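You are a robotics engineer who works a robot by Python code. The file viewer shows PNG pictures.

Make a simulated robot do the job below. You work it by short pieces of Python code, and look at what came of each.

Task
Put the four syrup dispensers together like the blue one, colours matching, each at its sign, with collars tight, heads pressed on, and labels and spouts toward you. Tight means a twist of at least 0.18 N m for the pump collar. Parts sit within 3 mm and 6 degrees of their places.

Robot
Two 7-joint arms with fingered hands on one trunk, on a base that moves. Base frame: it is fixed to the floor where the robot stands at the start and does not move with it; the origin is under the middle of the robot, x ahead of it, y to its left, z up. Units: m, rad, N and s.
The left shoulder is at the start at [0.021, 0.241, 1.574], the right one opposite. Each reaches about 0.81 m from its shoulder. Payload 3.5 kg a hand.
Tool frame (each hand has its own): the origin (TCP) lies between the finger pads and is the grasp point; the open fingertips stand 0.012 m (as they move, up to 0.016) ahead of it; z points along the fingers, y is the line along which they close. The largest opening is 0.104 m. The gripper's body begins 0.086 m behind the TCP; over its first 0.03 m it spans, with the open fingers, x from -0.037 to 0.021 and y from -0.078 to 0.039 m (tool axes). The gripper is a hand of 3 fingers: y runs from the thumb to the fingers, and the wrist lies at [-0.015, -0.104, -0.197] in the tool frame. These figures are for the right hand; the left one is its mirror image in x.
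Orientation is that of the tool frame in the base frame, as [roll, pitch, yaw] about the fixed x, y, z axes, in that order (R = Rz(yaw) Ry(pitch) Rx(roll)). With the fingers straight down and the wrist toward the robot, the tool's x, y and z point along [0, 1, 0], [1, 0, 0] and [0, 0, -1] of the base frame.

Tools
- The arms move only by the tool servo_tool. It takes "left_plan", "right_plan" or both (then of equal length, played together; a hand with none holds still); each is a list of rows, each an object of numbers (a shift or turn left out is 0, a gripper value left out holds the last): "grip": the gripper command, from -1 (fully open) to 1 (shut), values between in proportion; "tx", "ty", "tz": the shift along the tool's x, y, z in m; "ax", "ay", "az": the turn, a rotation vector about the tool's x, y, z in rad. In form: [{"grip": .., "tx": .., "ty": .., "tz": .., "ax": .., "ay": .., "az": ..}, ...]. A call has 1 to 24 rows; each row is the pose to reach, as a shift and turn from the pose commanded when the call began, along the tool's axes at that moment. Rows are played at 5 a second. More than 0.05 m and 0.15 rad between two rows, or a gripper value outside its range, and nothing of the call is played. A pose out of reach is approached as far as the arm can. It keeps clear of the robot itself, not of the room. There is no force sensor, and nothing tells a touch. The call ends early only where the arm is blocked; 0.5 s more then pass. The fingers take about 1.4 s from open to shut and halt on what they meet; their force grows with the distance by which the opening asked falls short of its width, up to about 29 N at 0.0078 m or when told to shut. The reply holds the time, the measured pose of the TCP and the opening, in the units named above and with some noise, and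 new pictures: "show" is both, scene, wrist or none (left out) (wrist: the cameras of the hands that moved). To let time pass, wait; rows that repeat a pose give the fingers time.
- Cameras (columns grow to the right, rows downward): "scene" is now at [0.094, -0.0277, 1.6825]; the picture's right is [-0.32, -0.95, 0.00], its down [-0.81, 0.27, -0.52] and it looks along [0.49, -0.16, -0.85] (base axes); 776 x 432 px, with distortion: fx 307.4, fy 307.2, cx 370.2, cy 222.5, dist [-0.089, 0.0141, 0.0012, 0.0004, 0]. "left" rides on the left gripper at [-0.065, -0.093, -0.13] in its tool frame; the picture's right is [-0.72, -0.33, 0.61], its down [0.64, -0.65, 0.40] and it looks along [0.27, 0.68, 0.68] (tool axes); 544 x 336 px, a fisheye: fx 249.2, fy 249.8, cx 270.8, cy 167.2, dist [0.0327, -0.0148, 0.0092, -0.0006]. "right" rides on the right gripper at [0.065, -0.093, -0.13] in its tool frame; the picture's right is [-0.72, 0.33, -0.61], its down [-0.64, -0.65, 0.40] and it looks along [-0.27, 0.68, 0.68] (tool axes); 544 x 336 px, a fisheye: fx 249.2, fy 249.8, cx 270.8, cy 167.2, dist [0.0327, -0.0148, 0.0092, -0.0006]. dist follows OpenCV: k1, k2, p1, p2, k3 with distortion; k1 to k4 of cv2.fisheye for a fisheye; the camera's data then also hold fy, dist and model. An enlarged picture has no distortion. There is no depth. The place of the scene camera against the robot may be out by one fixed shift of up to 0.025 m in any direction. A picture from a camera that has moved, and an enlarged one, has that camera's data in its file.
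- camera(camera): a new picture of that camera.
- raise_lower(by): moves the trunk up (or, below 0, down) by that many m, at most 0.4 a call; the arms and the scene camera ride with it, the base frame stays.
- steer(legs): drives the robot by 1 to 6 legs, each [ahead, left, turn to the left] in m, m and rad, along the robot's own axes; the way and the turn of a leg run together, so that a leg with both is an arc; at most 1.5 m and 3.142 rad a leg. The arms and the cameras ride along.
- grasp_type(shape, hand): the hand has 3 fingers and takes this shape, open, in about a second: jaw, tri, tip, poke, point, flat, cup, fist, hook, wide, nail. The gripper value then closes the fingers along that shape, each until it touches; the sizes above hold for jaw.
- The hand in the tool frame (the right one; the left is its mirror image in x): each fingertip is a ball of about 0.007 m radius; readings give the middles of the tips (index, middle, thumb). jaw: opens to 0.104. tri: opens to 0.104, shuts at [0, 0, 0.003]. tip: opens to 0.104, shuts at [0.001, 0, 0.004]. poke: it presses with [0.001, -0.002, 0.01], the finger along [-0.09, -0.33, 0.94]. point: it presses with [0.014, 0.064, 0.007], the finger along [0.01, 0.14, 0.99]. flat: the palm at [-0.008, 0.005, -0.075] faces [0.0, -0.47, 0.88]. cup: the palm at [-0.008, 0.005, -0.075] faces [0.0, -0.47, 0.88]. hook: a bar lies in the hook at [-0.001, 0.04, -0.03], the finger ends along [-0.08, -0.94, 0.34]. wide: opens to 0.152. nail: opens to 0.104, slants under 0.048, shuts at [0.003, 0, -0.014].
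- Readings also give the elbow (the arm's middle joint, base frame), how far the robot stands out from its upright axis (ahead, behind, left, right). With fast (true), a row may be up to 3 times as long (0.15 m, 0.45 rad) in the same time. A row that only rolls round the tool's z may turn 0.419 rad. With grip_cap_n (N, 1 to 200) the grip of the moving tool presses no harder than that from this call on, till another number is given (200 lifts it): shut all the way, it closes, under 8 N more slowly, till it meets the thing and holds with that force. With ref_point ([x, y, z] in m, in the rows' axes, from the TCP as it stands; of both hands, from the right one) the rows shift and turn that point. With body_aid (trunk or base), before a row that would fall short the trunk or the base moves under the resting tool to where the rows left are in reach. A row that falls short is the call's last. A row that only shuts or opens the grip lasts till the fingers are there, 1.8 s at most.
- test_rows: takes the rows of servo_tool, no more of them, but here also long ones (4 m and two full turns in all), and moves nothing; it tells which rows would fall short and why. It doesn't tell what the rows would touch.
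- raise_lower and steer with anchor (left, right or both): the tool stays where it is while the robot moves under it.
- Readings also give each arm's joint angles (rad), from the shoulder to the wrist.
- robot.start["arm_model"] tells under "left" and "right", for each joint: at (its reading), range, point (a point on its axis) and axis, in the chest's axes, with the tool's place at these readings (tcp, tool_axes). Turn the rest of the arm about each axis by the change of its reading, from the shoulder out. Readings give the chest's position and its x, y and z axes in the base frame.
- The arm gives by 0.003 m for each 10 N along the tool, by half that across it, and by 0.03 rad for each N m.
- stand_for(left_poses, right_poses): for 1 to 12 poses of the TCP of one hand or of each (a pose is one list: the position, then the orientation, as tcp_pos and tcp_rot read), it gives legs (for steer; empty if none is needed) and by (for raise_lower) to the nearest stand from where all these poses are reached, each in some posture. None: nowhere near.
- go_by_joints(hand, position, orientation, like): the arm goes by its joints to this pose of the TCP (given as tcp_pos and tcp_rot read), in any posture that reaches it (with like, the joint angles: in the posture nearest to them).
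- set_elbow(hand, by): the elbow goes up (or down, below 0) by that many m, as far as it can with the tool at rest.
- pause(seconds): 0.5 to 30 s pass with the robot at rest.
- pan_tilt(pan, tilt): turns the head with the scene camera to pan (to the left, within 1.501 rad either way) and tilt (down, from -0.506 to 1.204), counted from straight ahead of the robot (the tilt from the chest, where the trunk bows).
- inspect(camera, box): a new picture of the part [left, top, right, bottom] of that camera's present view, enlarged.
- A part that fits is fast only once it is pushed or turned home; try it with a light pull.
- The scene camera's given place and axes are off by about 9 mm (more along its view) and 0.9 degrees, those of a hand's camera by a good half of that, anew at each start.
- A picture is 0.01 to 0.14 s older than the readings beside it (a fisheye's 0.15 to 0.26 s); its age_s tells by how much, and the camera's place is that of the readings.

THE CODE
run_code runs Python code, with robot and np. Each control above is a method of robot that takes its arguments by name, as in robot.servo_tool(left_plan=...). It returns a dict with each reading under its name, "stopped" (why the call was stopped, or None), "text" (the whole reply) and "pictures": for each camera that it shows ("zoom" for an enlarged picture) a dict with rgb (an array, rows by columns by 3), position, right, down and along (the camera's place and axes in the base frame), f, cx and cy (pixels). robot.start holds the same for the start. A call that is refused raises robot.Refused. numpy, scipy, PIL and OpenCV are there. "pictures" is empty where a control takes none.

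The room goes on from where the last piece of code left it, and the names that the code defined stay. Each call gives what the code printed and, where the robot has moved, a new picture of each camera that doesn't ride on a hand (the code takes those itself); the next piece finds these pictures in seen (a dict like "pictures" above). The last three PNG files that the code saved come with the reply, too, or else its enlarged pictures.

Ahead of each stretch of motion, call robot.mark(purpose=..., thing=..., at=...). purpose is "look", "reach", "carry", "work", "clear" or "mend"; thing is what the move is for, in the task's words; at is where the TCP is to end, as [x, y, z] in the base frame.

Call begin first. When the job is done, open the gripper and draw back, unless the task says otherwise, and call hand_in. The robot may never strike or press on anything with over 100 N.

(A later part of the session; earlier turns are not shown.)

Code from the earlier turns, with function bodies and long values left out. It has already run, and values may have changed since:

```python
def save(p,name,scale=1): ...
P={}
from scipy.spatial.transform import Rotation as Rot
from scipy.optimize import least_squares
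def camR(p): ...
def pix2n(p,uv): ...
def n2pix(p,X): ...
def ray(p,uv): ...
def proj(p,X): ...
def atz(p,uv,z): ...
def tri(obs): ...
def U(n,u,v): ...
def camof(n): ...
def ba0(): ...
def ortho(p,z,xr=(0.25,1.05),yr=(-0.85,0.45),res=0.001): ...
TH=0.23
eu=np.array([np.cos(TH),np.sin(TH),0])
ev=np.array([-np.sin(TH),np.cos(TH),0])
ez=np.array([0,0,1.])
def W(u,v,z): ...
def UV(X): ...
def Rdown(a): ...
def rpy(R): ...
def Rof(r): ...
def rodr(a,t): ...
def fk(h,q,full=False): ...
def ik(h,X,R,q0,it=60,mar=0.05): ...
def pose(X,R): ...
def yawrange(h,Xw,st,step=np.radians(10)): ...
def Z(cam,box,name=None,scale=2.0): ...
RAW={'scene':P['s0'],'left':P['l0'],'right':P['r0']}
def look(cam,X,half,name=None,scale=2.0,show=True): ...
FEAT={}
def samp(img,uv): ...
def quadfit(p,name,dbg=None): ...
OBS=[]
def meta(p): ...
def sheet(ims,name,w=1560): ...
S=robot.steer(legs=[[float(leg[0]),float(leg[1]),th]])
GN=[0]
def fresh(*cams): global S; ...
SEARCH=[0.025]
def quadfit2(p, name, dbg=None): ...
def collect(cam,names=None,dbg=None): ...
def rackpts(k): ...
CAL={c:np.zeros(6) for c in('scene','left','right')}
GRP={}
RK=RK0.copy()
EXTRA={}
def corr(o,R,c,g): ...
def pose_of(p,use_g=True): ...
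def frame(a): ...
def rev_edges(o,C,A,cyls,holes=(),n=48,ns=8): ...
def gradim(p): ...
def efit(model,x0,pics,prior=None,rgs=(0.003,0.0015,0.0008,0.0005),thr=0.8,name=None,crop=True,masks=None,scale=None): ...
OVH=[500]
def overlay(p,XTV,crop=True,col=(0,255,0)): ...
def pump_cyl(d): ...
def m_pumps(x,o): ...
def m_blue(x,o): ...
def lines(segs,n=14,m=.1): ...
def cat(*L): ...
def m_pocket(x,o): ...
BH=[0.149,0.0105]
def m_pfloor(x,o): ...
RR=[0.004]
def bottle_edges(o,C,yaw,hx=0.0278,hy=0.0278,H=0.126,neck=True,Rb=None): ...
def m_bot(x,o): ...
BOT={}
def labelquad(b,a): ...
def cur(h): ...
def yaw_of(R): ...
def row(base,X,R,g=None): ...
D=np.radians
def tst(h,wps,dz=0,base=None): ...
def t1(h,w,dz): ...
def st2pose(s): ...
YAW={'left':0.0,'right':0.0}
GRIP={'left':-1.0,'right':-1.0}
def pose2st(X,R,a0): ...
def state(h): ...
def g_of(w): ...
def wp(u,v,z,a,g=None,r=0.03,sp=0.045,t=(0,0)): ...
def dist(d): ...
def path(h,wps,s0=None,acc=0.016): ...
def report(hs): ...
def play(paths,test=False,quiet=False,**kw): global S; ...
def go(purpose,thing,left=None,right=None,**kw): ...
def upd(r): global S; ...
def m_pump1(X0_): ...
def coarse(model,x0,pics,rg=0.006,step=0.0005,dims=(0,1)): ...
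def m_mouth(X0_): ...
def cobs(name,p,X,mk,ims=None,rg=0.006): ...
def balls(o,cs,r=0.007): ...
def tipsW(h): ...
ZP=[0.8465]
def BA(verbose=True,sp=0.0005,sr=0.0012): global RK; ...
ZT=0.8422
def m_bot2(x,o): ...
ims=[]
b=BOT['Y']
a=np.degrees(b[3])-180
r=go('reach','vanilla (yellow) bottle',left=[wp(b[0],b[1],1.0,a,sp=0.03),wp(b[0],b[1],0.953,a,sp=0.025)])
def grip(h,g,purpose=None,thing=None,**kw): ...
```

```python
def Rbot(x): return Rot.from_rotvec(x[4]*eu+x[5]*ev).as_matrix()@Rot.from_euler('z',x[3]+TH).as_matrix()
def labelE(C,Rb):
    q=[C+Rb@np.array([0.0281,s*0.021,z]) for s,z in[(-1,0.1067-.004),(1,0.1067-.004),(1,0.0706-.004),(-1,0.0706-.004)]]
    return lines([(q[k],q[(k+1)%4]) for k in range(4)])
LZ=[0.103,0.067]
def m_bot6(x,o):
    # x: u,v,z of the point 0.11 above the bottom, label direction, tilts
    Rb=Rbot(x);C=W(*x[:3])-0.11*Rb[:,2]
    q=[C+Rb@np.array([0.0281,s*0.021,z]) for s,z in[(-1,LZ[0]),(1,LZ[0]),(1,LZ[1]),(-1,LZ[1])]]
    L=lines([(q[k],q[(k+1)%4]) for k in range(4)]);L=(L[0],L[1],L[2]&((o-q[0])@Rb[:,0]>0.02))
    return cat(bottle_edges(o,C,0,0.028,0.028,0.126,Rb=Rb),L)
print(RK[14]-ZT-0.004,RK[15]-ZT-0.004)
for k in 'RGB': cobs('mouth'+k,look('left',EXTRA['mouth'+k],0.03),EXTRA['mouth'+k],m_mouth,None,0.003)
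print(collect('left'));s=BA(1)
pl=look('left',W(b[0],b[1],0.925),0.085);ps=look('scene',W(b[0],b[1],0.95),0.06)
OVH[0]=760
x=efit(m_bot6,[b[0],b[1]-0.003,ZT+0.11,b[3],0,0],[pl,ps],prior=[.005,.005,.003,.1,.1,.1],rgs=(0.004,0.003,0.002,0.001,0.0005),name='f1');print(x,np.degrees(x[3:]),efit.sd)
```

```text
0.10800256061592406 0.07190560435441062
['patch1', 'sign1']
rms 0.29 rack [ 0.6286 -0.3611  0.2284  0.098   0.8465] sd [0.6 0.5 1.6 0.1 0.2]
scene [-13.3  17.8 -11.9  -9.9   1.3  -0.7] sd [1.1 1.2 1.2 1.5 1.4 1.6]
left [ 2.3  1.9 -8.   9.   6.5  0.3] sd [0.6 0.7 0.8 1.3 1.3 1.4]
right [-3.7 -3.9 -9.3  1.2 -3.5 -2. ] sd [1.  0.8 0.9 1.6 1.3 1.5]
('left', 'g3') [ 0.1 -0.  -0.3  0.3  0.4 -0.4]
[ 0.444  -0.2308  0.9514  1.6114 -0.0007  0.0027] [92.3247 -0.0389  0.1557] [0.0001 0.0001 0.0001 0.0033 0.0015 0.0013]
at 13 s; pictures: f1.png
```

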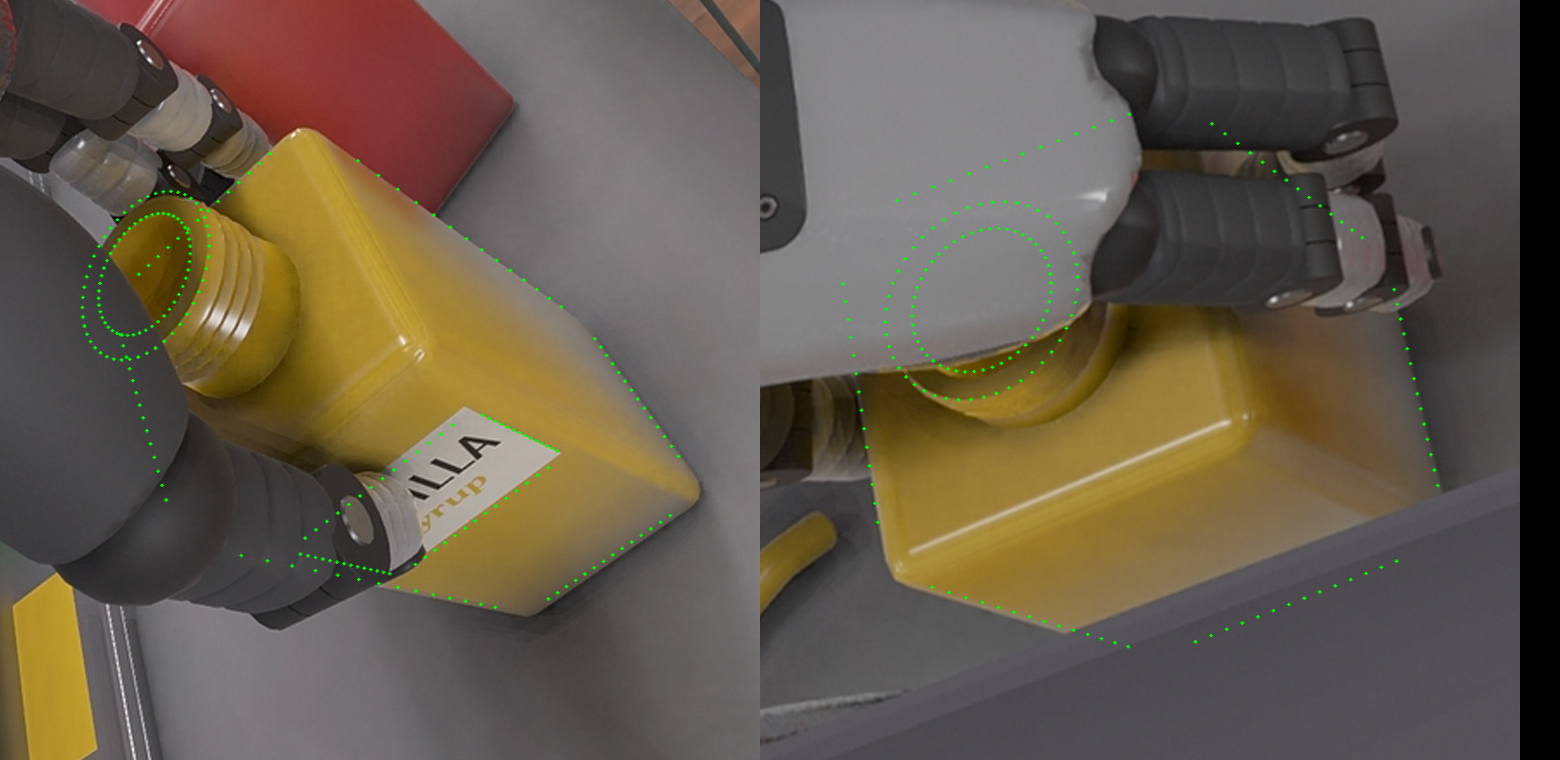

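```python
LZ[:]=[0.108,0.072]
MT={'left':{},'right':{}}
def addmount(p):
    if p.get('tcp') is not None and p['cam']!='scene':
        X,R=p['tcp'];MT[p['cam']][p['grp']]=(R.T@(p['position']-X),R.T@camR(p))
for n,m,uv in OBS: addmount(m)
for h in MT: 
    for g,(t,R) in MT[h].items(): print(h,g,t,Rot.from_matrix(R).as_rotvec())
def mount(h):
    L=list(MT[h].values());return np.mean([l[0] for l in L],0),Rot.from_matrix([l[1] for l in L]).mean().as_matrix()
def tool_of(p,use_g=True):
    t,Rm=mount(p['cam']);R=camR(p)@Rm.T;X=p['position']-R@t;g=GRP.get((p['cam'],p['grp'])) if use_g else None
    if g is not None:
        Q=Rot.from_rotvec(g[3:]).as_matrix();X=p['position']+g[:3]+Q@(X-p['position']);R=Q@R
    return X,R
def pocket(i):
    a=np.array([np.cos(RK[2]),np.sin(RK[2]),0]);bb=np.array([-a[1],a[0],0]);return W(RK[0],RK[1],0)+0.0749*a+(2-i)*RK[3]*bb
def rel(T,O): return T[1].T@(O[0]-T[0]),T[1].T@O[1]
def comp(T,r): return T[0]+T[1]@r[0],T[1]@r[1]
def toolfor(O,r):
    R=O[1]@r[1].T;return O[0]-R@r[0],R
def wps(T,h,a0=None,**k):
    s=pose2st(*T,YAW[h] if a0 is None else D(a0));d=wp(0,0,0,0,**k);d['s']=s;return d
def bot_in_pocket(i,dz): return pocket(i)+(0.8462+0.11+dz)*ez,Rot.from_euler('z',RK[2]+np.pi).as_matrix()
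HELD=rel(tool_of(pl),(W(*x[:3]),Rbot(x)));print(HELD[0])
T=toolfor(bot_in_pocket(1,0.042),HELD);s0_=state('left')
r=go('carry','vanilla (yellow) bottle',left=[wp(s0_[0],s0_[1],1.012,np.degrees(s0_[3]),r=0.04,sp=0.03),wp(*UV(T[0])[:2],1.008,np.degrees(yaw_of(T[1])),r=0.02),wps(T,'left',0)])
fresh('scene','left','right');save(RAW['left'],'a.png',2)
```

```text
left g1 [-0.0651 -0.0923 -0.1293] [-0.6778 -0.8359 -2.3454]
left g2 [-0.0647 -0.0932 -0.1304] [-0.6759 -0.8323 -2.3442]
left g3 [-0.0666 -0.0939 -0.1302] [-0.6797 -0.8367 -2.3462]
right g1 [ 0.0651 -0.0939 -0.1293] [-0.6795  0.8356  2.3447]
right g2 [ 0.0647 -0.0936 -0.1284] [-0.6773  0.8353  2.3434]
[-0.0004  0.0014  0.0008]
left uvz [ 0.7018 -0.2611  0.9993] yaw -0.4 tilt [2.  1.6] open 0.0537 q [0.515, 0.363, -0.775, 1.656, 0.152, -1.297, 0.787]
t 16.2 stopped None chest [ 0.2101 -0.3909  1.413 ]
at 16 s; pictures: scene, a.png
```

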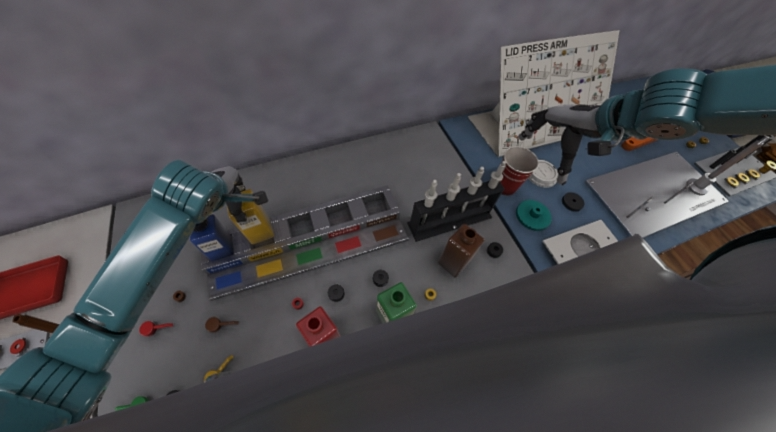

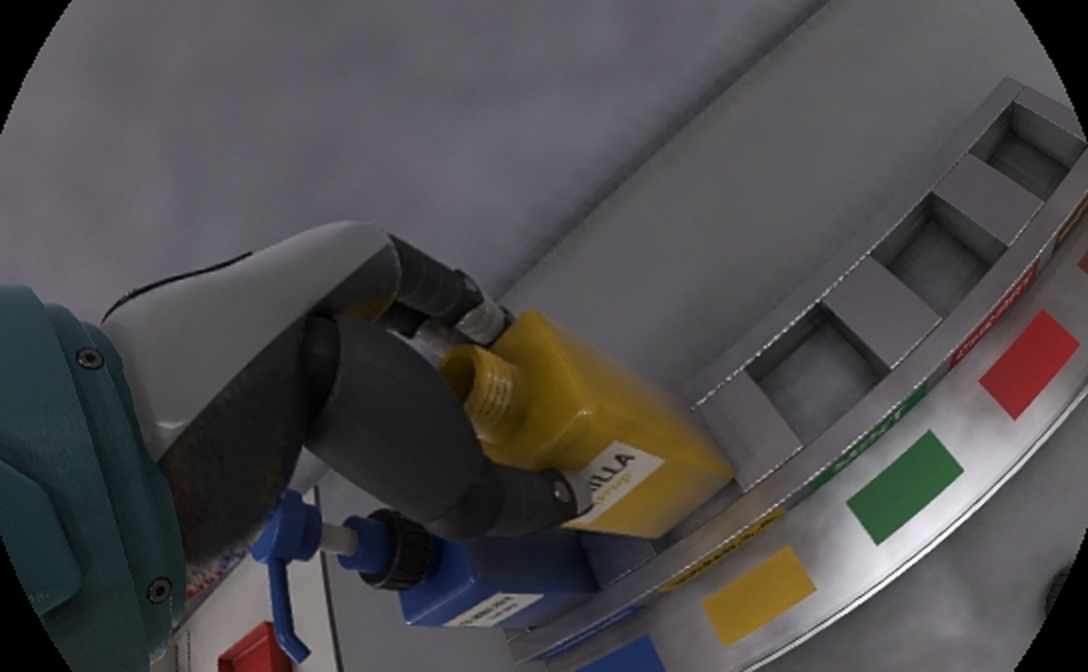

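```python
print(S['left_fingertips'])
SEARCH[0]=0.004
for c in RAW: addmount(RAW[c]);print(c,collect(c))
s=BA(1)
def fitbottle(h,x0,cams,name='f1',rg=0.008):
    pics=[look(c,W(x0[0],x0[1],x0[2]-0.035),0.085) for c in cams];pics=[p for p in pics if p is not None]
    x=coarse(m_bot6,x0,pics,rg,0.001,(0,1))
    x=efit(m_bot6,x,pics,prior=[.005,.005,.004,.1,.1,.1],rgs=(0.004,0.003,0.002,0.001,0.0005),name=name)
    print('bottle',x[:3],np.degrees(x[3:]),'sd',efit.sd*1000,efit.n);return x,pics
def heldstate(h):
    O=comp(tool_of(RAW[h]),HELD);R=O[1];z=R[:,2];ax=np.cross(ez,z);a=np.arctan2(R[1,0],R[0,0])-TH
    return np.r_[UV(O[0]),a%(2*np.pi),ax@eu,ax@ev]
x0=heldstate('left');print(x0)
OVH[0]=520
x,pics=fitbottle('left',x0,['left','scene','right'])
print('bottom',UV(W(*x[:3])-0.11*Rbot(x)[:,2]),'pocket',UV(pocket(1)))
```

```text
[[-0.0059, 0.0373, 0.0061], [0.011, 0.0361, 0.0045], [-0.0003, -0.0284, 0.0026]]
scene ['patch0', 'sign0', 'patch1', 'sign1', 'patch2', 'sign2', 'patch3', 'sign3', 'patch4', 'sign4', 'label0']
left ['patch1', 'patch2', 'patch3', 'label0']
right ['patch3', 'sign3']
rms 0.29 rack [ 0.6289 -0.3605  0.2289  0.0981  0.8465] sd [0.5 0.5 1.4 0.1 0.2]
scene [-13.1  18.3 -12.4  -8.9   0.4  -0.9] sd [1.  1.1 1.  1.4 1.3 1.4]
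left [ 2.8  2.4 -8.6  9.3  5.7  0.5] sd [0.5 0.6 0.6 1.2 1.1 1.2]
right [-4.  -3.6 -9.8  2.3 -3.4 -2.2] sd [0.9 0.8 0.8 1.5 1.2 1.3]
('left', 'g4') [-0.3 -0.4 -0.4 -0.6  0.7 -1.5]
('right', 'g4') [-0.5  0.  -0.1 -0.1  1.2  0.9]
('scene', 'g4') [ 0.1  0.   0.   0.2 -0.5  0.1]
[ 0.7037 -0.2626  0.9988  3.1393  0.0006 -0.0032]
bottle [ 0.706  -0.2628  0.9995] [182.1207  -2.8558  -0.0815] sd [0.2228 0.1171 0.2908 2.9476 1.2927 1.7861] [141, 163]
bottom [ 0.7062 -0.2682  0.8897] pocket [ 0.7039 -0.2625  0.    ]
at 16 s; pictures: f1.png
```

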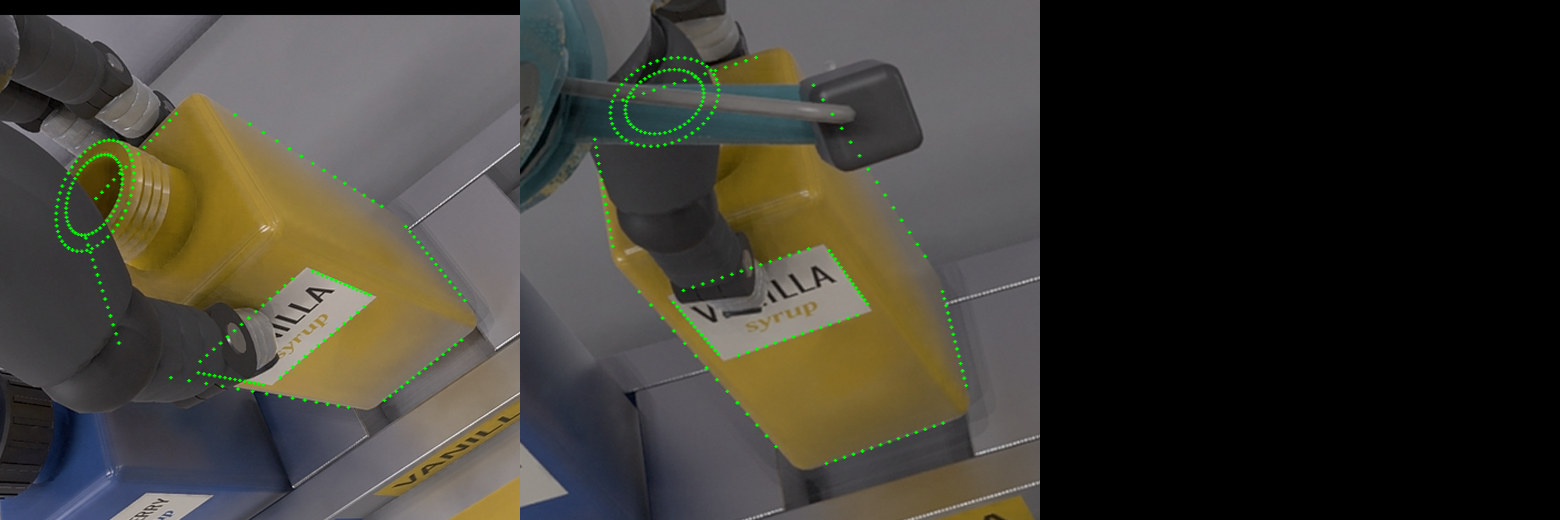

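```python
OVH[0]=780
x=efit(m_bot6,x,pics,prior=[.005,.005,.004,.1,.1,.1],rgs=(0.002,0.0015,0.001,0.0007,0.0005),name='f1');print(x[:3],np.degrees(x[3:]))
```

```text
[ 0.7059 -0.2628  0.9997] [182.1283  -2.8891  -0.0923]
at 16 s; pictures: f1.png
```

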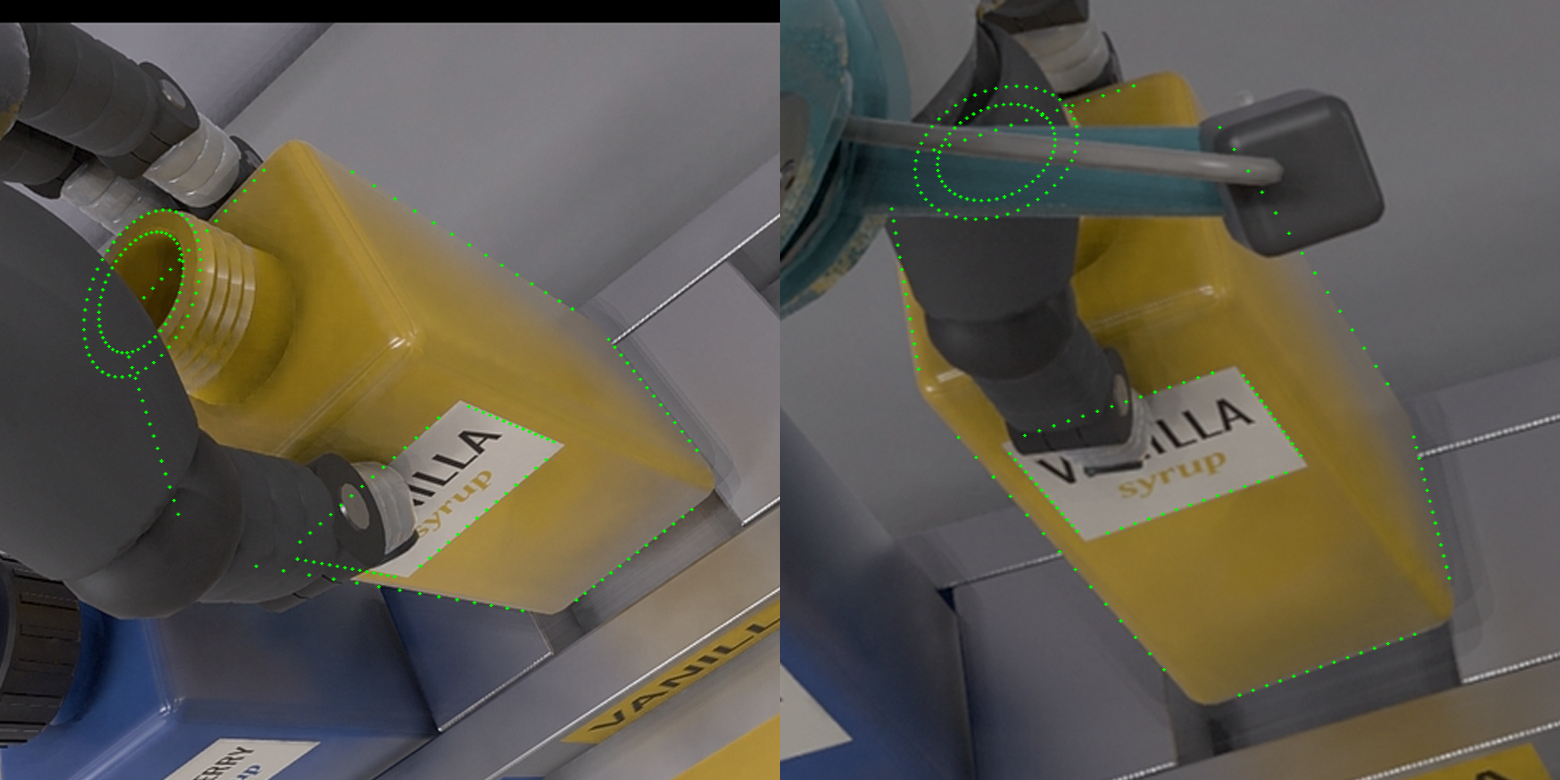

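```python
HELD=rel(tool_of(pics[0]),(W(*x[:3]),Rbot(x)))
def corr_target(h,T):
    # T is where the tool should truly be; shift it by the reading's present offset from the camera-based tool pose
    Xc,Rc=tool_of(RAW[h]);Xm,Rm=cur(h);Q=Rm@Rc.T
    return Xm+Q@(T[0]-Xc),Q@T[1]
T=corr_target('left',toolfor(bot_in_pocket(1,0.035),HELD));print(pose2st(*T,0))
r=go('carry','vanilla (yellow) bottle',left=[wps(T,'left',sp=0.01)])
def measure_bottle(h,i,cams,nms):
    global HELD,x,pics
    fresh(*cams)
    for c in cams: addmount(RAW[c]);collect(c,nms)
    BA(0)
    x,pics=fitbottle(h,heldstate(h),cams,rg=0.004)
    HELD=rel(tool_of(pics[0]),(W(*x[:3]),Rbot(x)))
    bt=UV(W(*x[:3])-0.11*Rbot(x)[:,2]);print('bottom - pocket (mm)',(bt[:2]-UV(pocket(i))[:2])*1000,'z',bt[2],'top - pocket',(x[:2]-UV(pocket(i))[:2])*1000)
OVH[0]=520
measure_bottle('left',1,['left','scene'],['patch1','patch2','patch3','label0','sign1'])
```

```text
[ 0.6998 -0.2607  0.9908 -0.046   0.0525  0.0012]
left uvz [ 0.7004 -0.2607  0.9924] yaw -2.9 tilt [51.  -0.9] open 0.0532 q [0.518, 0.361, -0.805, 1.641, 0.131, -1.29, 0.756]
t 17.3 stopped None chest [ 0.2102 -0.391   1.413 ]
bottle [ 0.7028 -0.262   0.9922] [177.629   -0.1502   0.0751] sd [0.2185 0.1114 0.2816 3.3707 1.3241 1.9238] [98, 179]
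bottom - pocket (mm) [-0.6818 -0.0406] z 0.8821664496154347 top - pocket [-0.5376  0.2477]
at 17 s; pictures: scene, f1.png
```

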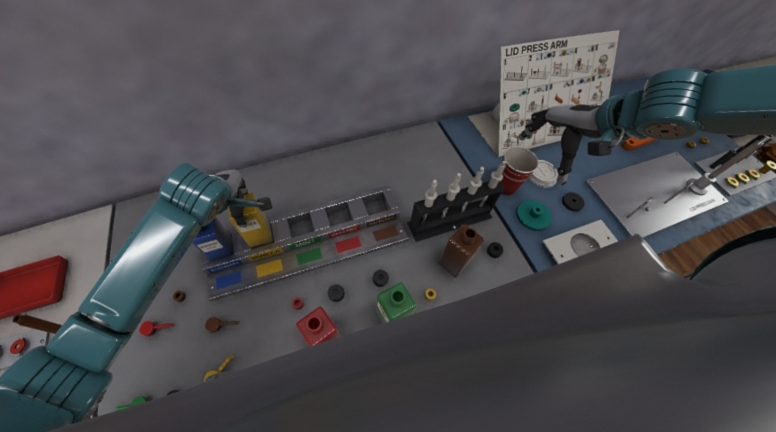

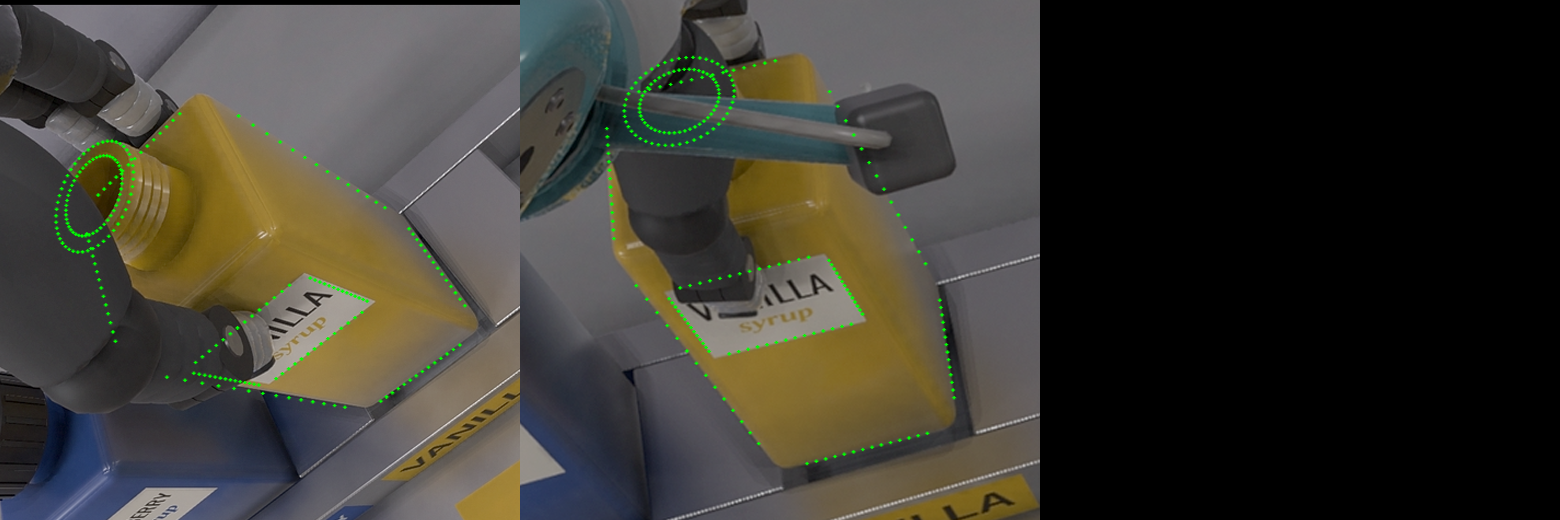

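```python
print(S['left_fingertips'])
def place_bottle(h,i,thing):
    T1=corr_target(h,toolfor(bot_in_pocket(i,0.032),HELD));T2=corr_target(h,toolfor(bot_in_pocket(i,0.0),HELD))
    print(pose2st(*T2,0))
    return go('carry',thing,**{h:[wps(T1,h,sp=0.006,r=0.001),wps(T2,h,sp=0.008)]})
r=place_bottle('left',1,'vanilla (yellow) bottle')
measure_bottle('left',1,['left','scene'],['patch1','patch2','patch3','label0','sign1']);print(S['left_fingertips'])
```

```text
[[-0.0061, 0.036, 0.0062], [0.0107, 0.0366, 0.004], [0.0007, -0.0288, 0.0029]]
[ 0.7009 -0.261   0.9564 -0.0083  0.0537 -0.0001]
left uvz [ 0.6994 -0.262   0.9572] yaw -0.2 tilt [51.   2.5] open 0.0532 q [0.487, 0.323, -0.813, 1.532, 0.061, -1.21, 0.808]
t 19.1 stopped None chest [ 0.2097 -0.391   1.4131]
bottle [ 0.7033 -0.2627  0.9579] [181.6878  -0.0346   0.7524] sd [0.2163 0.1225 0.2728 2.8612 1.4747 2.3941] [129, 165]
bottom - pocket (mm) [-1.3671 -0.4269] z 0.8478860587054722 top - pocket [ 0.0773 -0.3604]
[[-0.0064, 0.0371, 0.0058], [0.0107, 0.0366, 0.004], [0.0001, -0.0295, 0.0031]]
at 19 s; pictures: scene, f1.png
```

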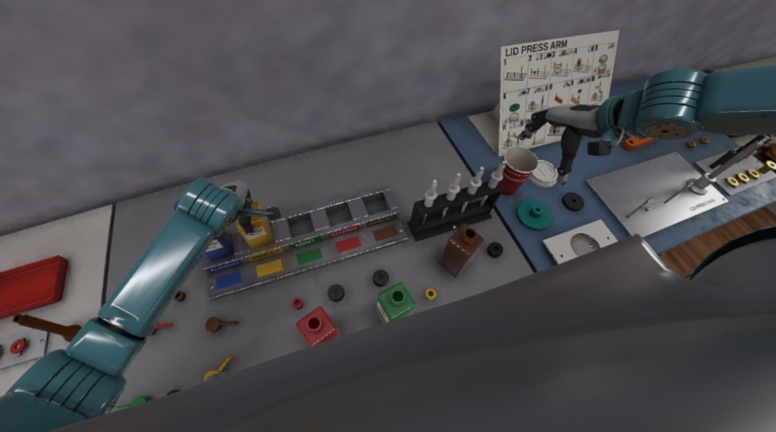

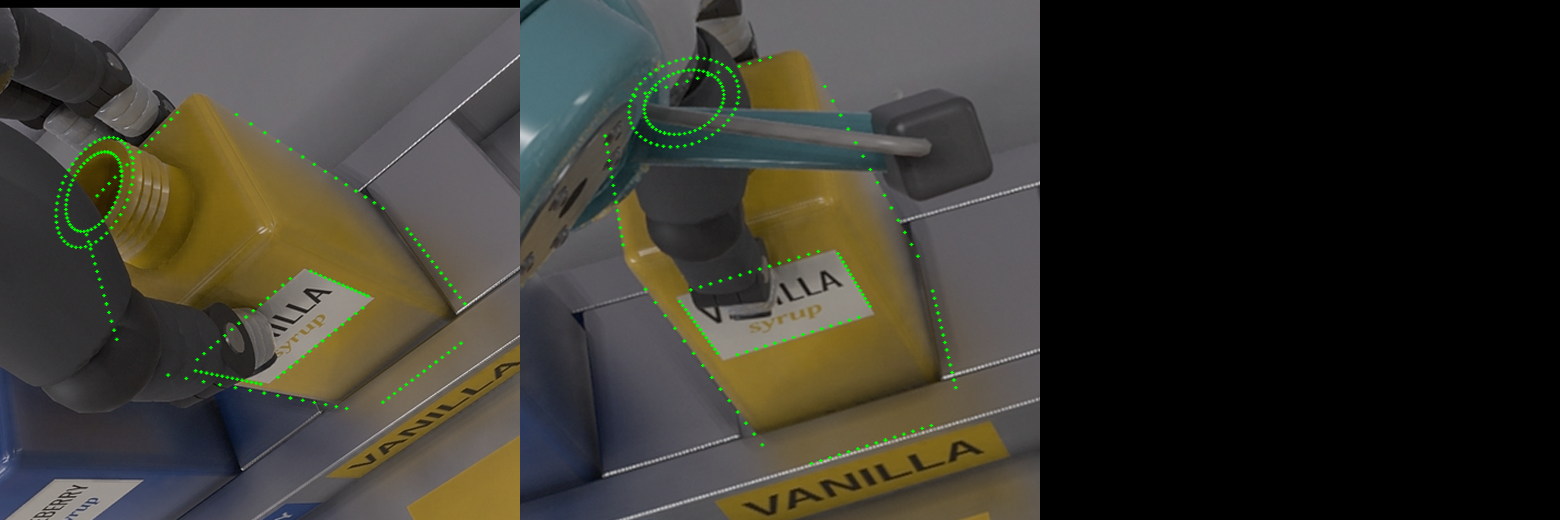

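```python
def release(h,w,thing,dz=0.0):
    robot.mark(purpose='clear',thing=thing,at=list(map(float,cur(h)[0]+dz*ez)))
    b=cur(h);g=g_of(w)
    rows=[row(b,b[0]+dz*ez,b[1],GRIP[h])] if dz else []
    rows.append(row(b,b[0]+dz*ez,b[1],g))
    upd(robot.servo_tool(**{h+'_plan':rows}));GRIP[h]=g;report([h])
release('left',0.088,'vanilla (yellow) bottle',-0.0012)
s_=state('left');bR=BOT['R'];aR=np.degrees(bR[3])-90-180;bB=BOT['B'];aB=np.degrees(bB[3])
r=go('reach','cherry (red) bottle',left=[wp(s_[0],s_[1],1.045,0,r=0.03,sp=0.03,t=(0.02,0)),wp(bR[0]+0.02,bR[1]+0.01,1.05,aR+8,r=0.03),wp(bR[0],bR[1],1.02,aR)],
     right=[wp(0.52,-0.72,1.09,aB-20,g=g_of(0.088),r=0.04),wp(bB[0],bB[1],1.03,aB)])
fresh('scene','left','right');save(RAW['left'],'a.png',2);save(RAW['right'],'b.png',2)
```

```text
left uvz [ 0.7001 -0.2624  0.9537] yaw -0.2 tilt [51.   3.5] open 0.092 q [0.485, 0.318, -0.815, 1.524, 0.056, -1.203, 0.81]
t 21.0 stopped None chest [ 0.21   -0.3912  1.413 ]
left uvz [ 0.4317 -0.3455  1.0199] yaw -161.4 tilt [ 3.7 -1.5] open 0.092 q [0.784, 0.382, -1.288, 1.82, 1.48, -1.623, -1.468]
right uvz [ 0.5014 -0.6859  1.0299] yaw 114.6 tilt [-5.9 -0.5] open 0.0865 q [-1.14, 2.414, 0.168, 1.805, -0.117, 0.66, 0.738]
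t 27.0 stopped None chest [ 0.2097 -0.3909  1.4117]
at 27 s; pictures: scene, a.png, b.png
```

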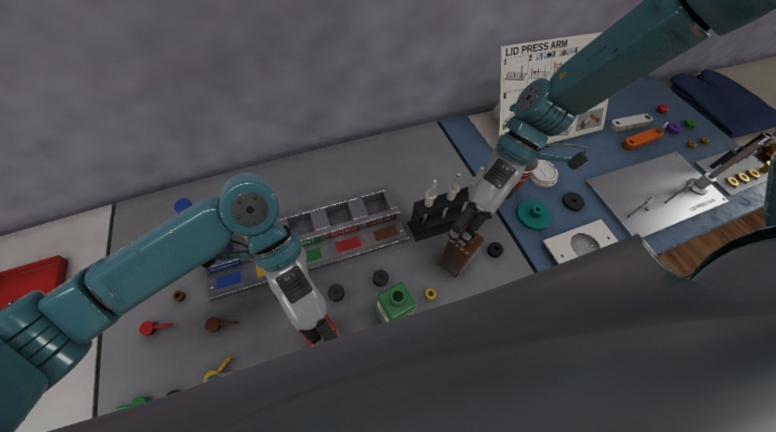

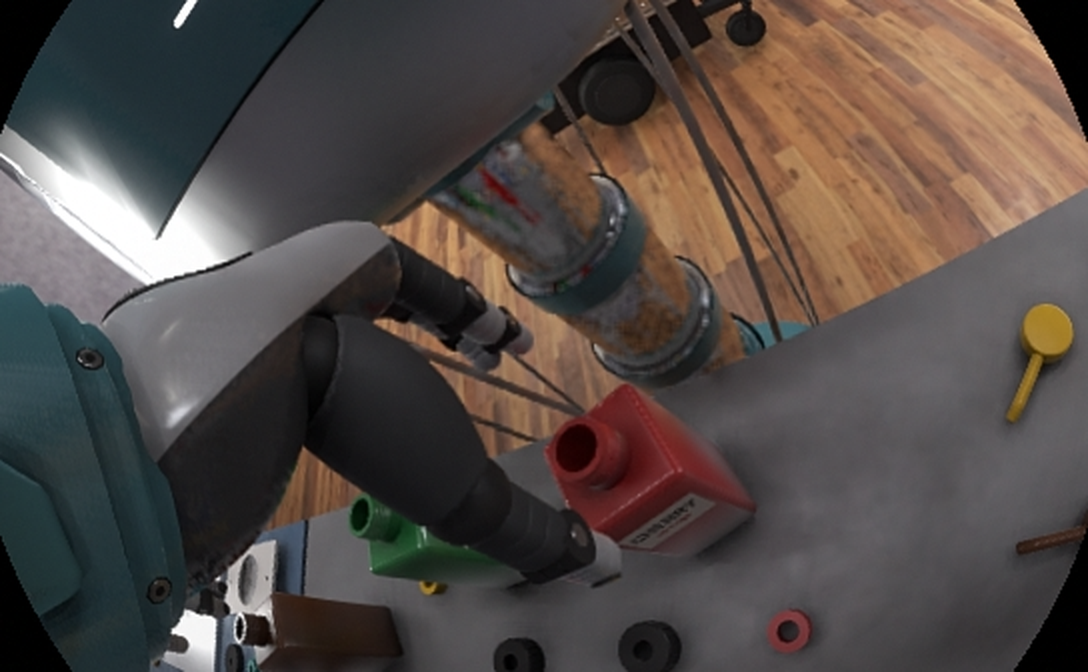

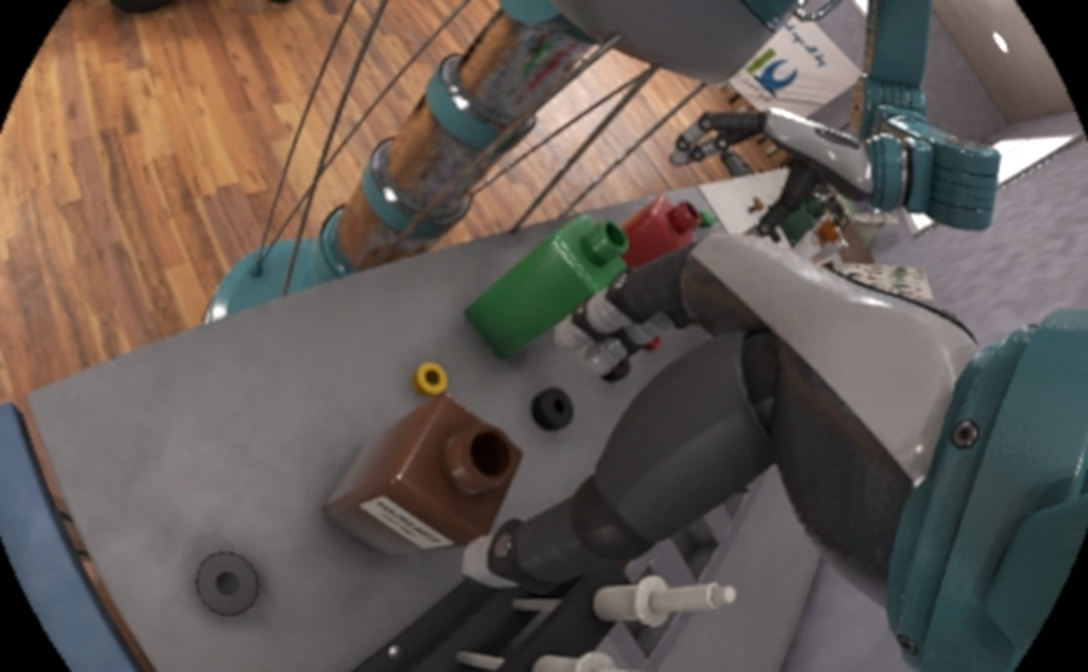

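```python
OVH[0]=260;ims=[]
for c in RAW: addmount(RAW[c])
for k,cs in dict(R=['left','right'],G=['left','right','scene'],B=['left','right','scene']).items():
    for c in cs: print(k,c,cobs('mouth'+k,look(c,EXTRA['mouth'+k],0.03),EXTRA['mouth'+k],m_mouth,ims,0.003))
print(cobs('pump0',look('right',EXTRA['pump0'],0.055),EXTRA['pump0'],m_pump1,ims,0.003))
print(collect('scene',['patch2','patch3','patch4','sign4']))
sheet(ims,'f1.png');s=BA(1)
def g0(n,u,v,z): return UV(atz(*U(n,u,v),z))
print('c0',g0('l_heads',446,650,ZT+.0175),'c1',g0('r_rack1',880,1040,ZT+.0175),'c2',g0('s_mid',546,223,ZT+.0175),'c3',UV(atz(P['l1'],(529,156),ZT+.0175)))
print('rR',g0('l_right',280,820,ZT+.013),'rG',g0('s_blue',199,639,ZT+.013),'rB',g0('l_heads',191,246,ZT+.013),'rY',g0('s_mid',829,257,ZT+.013))
print('hY',g0('l_heads',567,443,ZT+.02),'hB',g0('l_heads',405,235,ZT+.02),'hR',g0('r_heads',403,721,ZT+.02),'hG',g0('r_heads',78,784,ZT+.02))
```

```text
R left [ 0.0008 -0.0007]
R right [-0.0018 -0.0019]
G left [ 0.0009 -0.0007]
G right [-0.002  -0.0003]
G scene [-0.0004  0.0001]
B left [ 0.0013 -0.0015]
B right [-0.002   0.0003]
B scene [0.0024 0.0019]
[-0.0014  0.0003]
['patch3', 'patch4', 'sign4']
rms 0.35 rack [ 0.6283 -0.3608  0.2292  0.0981  0.8465] sd [0.3 0.3 0.9 0.1 0.2]
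scene [-12.4  18.2 -12.4  -9.4  -0.1  -1.2] sd [0.8 0.9 0.7 1.2 1.1 1. ]
left [ 3.3  1.4 -8.5  8.6  5.7 -0.3] sd [0.4 0.4 0.4 0.9 1.  0.8]
right [-3.8 -3.1 -9.9  2.3 -3.7 -2.4] sd [0.5 0.5 0.5 1.3 1.  1. ]
('left', 'g7') [-0.5 -0.1 -0.   0.1  0.5 -0.9]
('right', 'g7') [ 0.4  0.  -0.1  0.3 -0.  -0.6]
('scene', 'g7') [ 0.1 -0.   0.   0.3 -0.2  0.1]
c0 [ 0.4045 -0.0289  0.8597] c1 [ 0.5163 -0.397   0.8597] c2 [ 0.5194 -0.5039  0.8597] c3 [ 0.4972 -0.7937  0.8597]
rR [ 0.5202 -0.3092  0.8552] rG [0.6642 0.0664 0.8552] rB [ 0.6214 -0.0486  0.8552] rY [ 0.446  -0.5965  0.8552]
hY [ 0.4196 -0.1116  0.8622] hB [ 0.5285 -0.124   0.8622] hR [0.5632 0.0212 0.8622] hG [0.4132 0.0382 0.8622]
at 27 s; pictures: f1.png
```

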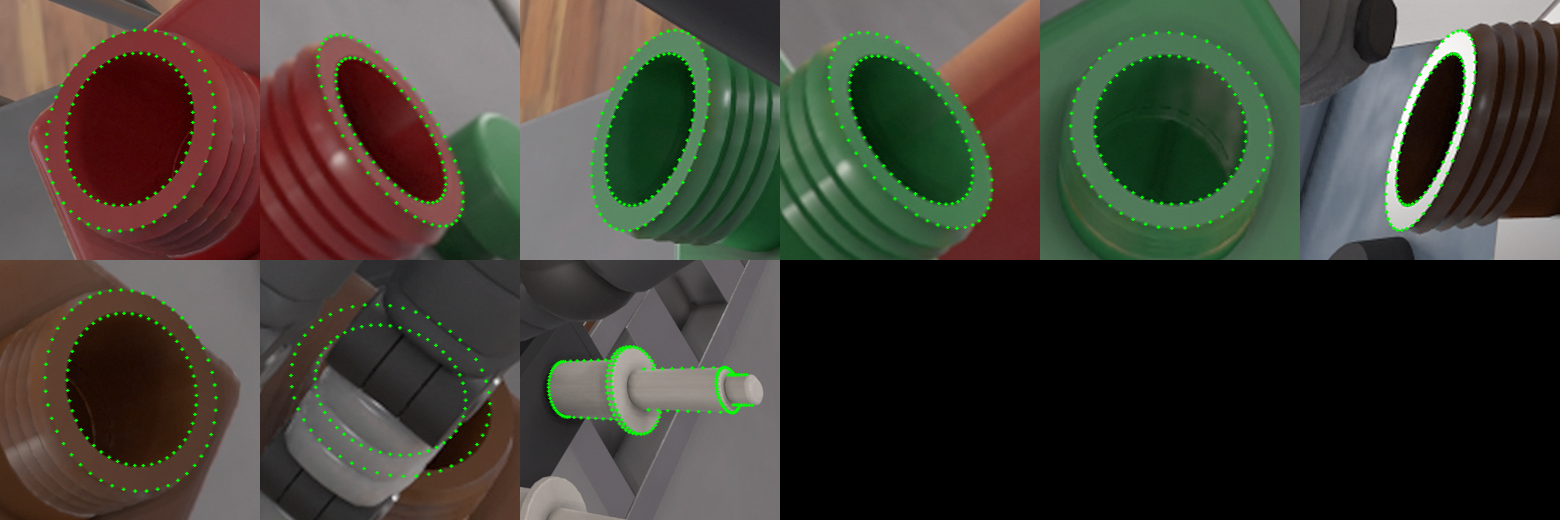

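```python
def drop(name,cam,g=None):
    g=g or 'g%d'%GN[0];OBS[:]=[o for o in OBS if not(o[0].startswith(name) and o[1]['cam']==cam and o[1]['grp']==g)]
drop('mouthB','scene');s=BA(0)
def m_tube(x,o): return rev_edges(o,W(x[0],x[1],x[2]),ez,[(x[3],-x[4],0,'tbs')],holes=[(x[5],0)])
ims=[];OVH[0]=390
for n,X,dims,cams in[('c2',(0.5194,-0.5039,0.8597),(0.0186,0.0175,0.0068),['left','right','scene']),('c3',(0.4972,-0.7937,0.8597),(0.0186,0.0175,0.0068),['right','scene']),('rY',(0.446,-0.5965,0.8552),(0.012,0.013,0.0068),['left','right','scene']),('rR',(0.5202,-0.3092,0.8552),(0.012,0.013,0.0068),['left'])]:
    pics=[look(c,W(*X),0.035) for c in cams]
    if n=='rR': pics.append(P['l_right'])
    x=coarse(m_tube,[*X,*dims],pics,0.003);x=efit(m_tube,x,pics,prior=[.003]*6,rgs=(0.0015,0.001,0.0005),name=ims);print(n,x)
sheet(ims,'f1.png')
m=UV(EXTRA['mouthR']);print(m)
```

```text
c2 [ 0.5192 -0.5045  0.858   0.0181  0.0178  0.0067]
c3 [ 0.496  -0.7954  0.8576  0.0181  0.0177  0.0068]
rY [ 0.4467 -0.598   0.853   0.012   0.0129  0.0065]
rR [ 0.5225 -0.3092  0.8538  0.012   0.013   0.0065]
[ 0.4307 -0.3477  0.9906]
at 27 s; pictures: f1.png
```

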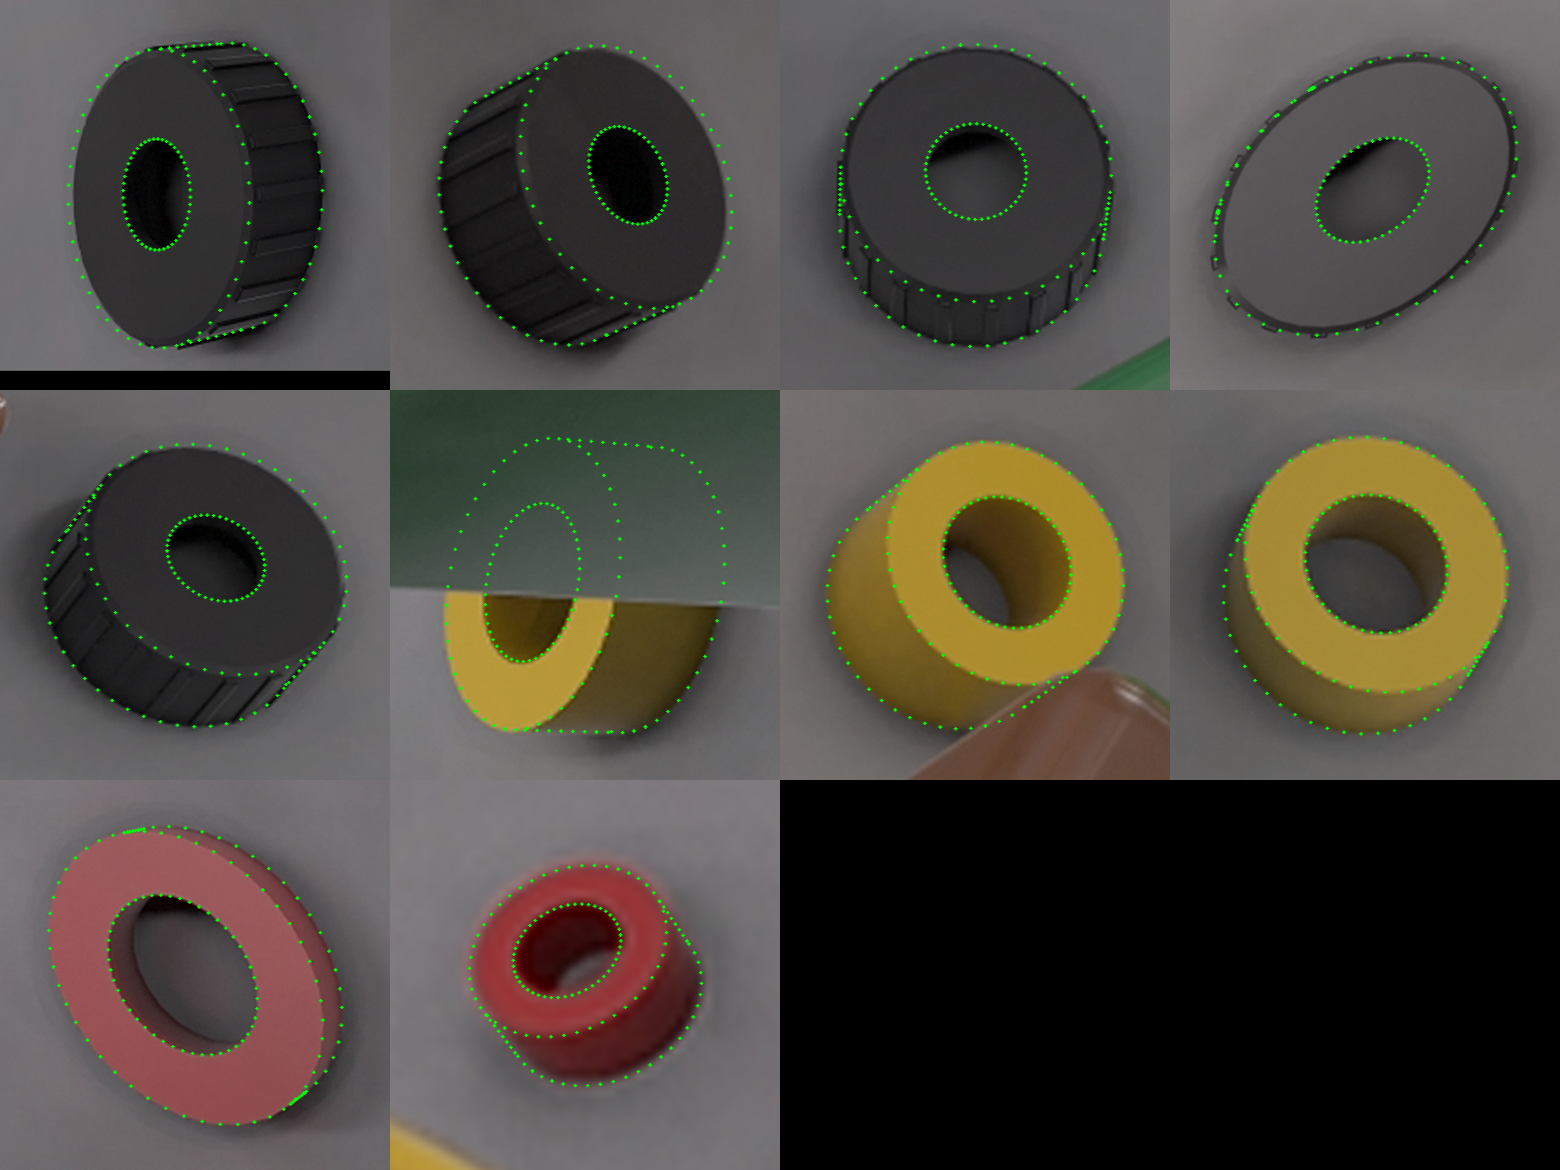

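```python
ZTAB=0.8405
def bot_in_pocket(i,dz): return pocket(i)+(0.8474+0.11+dz)*ez,Rot.from_euler('z',RK[2]+np.pi).as_matrix()
def tool_at(u,v,z,a): return W(u,v,z),Rdown(D(a))
def grasp_bottle(h,k,a,thing,yoff):
    global HELD
    m=UV(EXTRA['mouth'+k]);T=tool_at(m[0],m[1],0.959,a);T=(T[0]-yoff*T[1][:,1],T[1]);T=corr_target(h,T);w=wps(T,h,a,sp=0.025);w1=wps((T[0]+0.035*ez,T[1]),h,a,sp=0.03,r=0.01)
    print('aim',w['s'])
    r=go('reach',thing,**{h:[w1,w]})
    if r is None or r['stopped']: return False
    grip(h,1)
    HELD=rel(cur(h),(W(m[0],m[1],ZT+0.11),Rot.from_euler('z',TH+D(a)+np.pi).as_matrix()));return True
def carry_bottle(h,i,thing):
    T=toolfor(bot_in_pocket(i,0.04),HELD);s0_=state(h)
    return go('carry',thing,**{h:[wp(s0_[0],s0_[1],1.02,np.degrees(s0_[3]),r=0.04,sp=0.03),wp(*UV(T[0])[:2],1.02,np.degrees(yaw_of(T[1])),r=0.02),wps(T,h,0)]})
if grasp_bottle('left','R',aR,'cherry (red) bottle',0.002):
    r=carry_bottle('left',3,'cherry (red) bottle');print(S['left_fingertips'])
    OVH[0]=520
    measure_bottle('left',3,['left','scene'],['patch2','patch3','patch4','sign4','sign3','label0'])
```

```text
aim [ 0.4333 -0.347   0.9594 -2.8162 -0.0004 -0.0029]
left uvz [ 0.4318 -0.3475  0.9597] yaw -161.3 tilt [ 0.8 -2.5] open 0.092 q [0.717, 0.354, -1.34, 1.662, 1.398, -1.539, -1.607]
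t 28.3 stopped None chest [ 0.2096 -0.3909  1.4117]
left uvz [ 0.4324 -0.3472  0.9601] yaw -161.3 tilt [ 3.7 -7.8] open 0.0579 q [0.717, 0.354, -1.339, 1.663, 1.396, -1.539, -1.606]
t 31.0 stopped None chest [ 0.2097 -0.3908  1.4117]
[[-0.0061, 0.039, 0.0073], [0.0105, 0.0369, 0.0038], [-0.0017, -0.0269, 0.003]]
left uvz [ 0.7025 -0.4598  1.0045] yaw -0.1 tilt [-3.  10.6] open 0.0548 q [0.756, -0.119, -1.065, 1.175, 0.031, -1.328, 1.068]
t 36.2 stopped None chest [ 0.2105 -0.3911  1.4143]
[[-0.0061, 0.0371, 0.0065], [0.0105, 0.0369, 0.0038], [0.0015, -0.0259, 0.0034]]
bottle [ 0.7073 -0.4586  0.9953] [181.1798  -1.4204   1.1786] sd [0.1356 0.0859 0.1975 2.7215 1.2877 1.6298] [152, 140]
bottom - pocket (mm) [ 1.6271 -2.302 ] z 0.8853183848869784 top - pocket [3.8895 0.4246]
at 36 s; pictures: scene, f1.png
```

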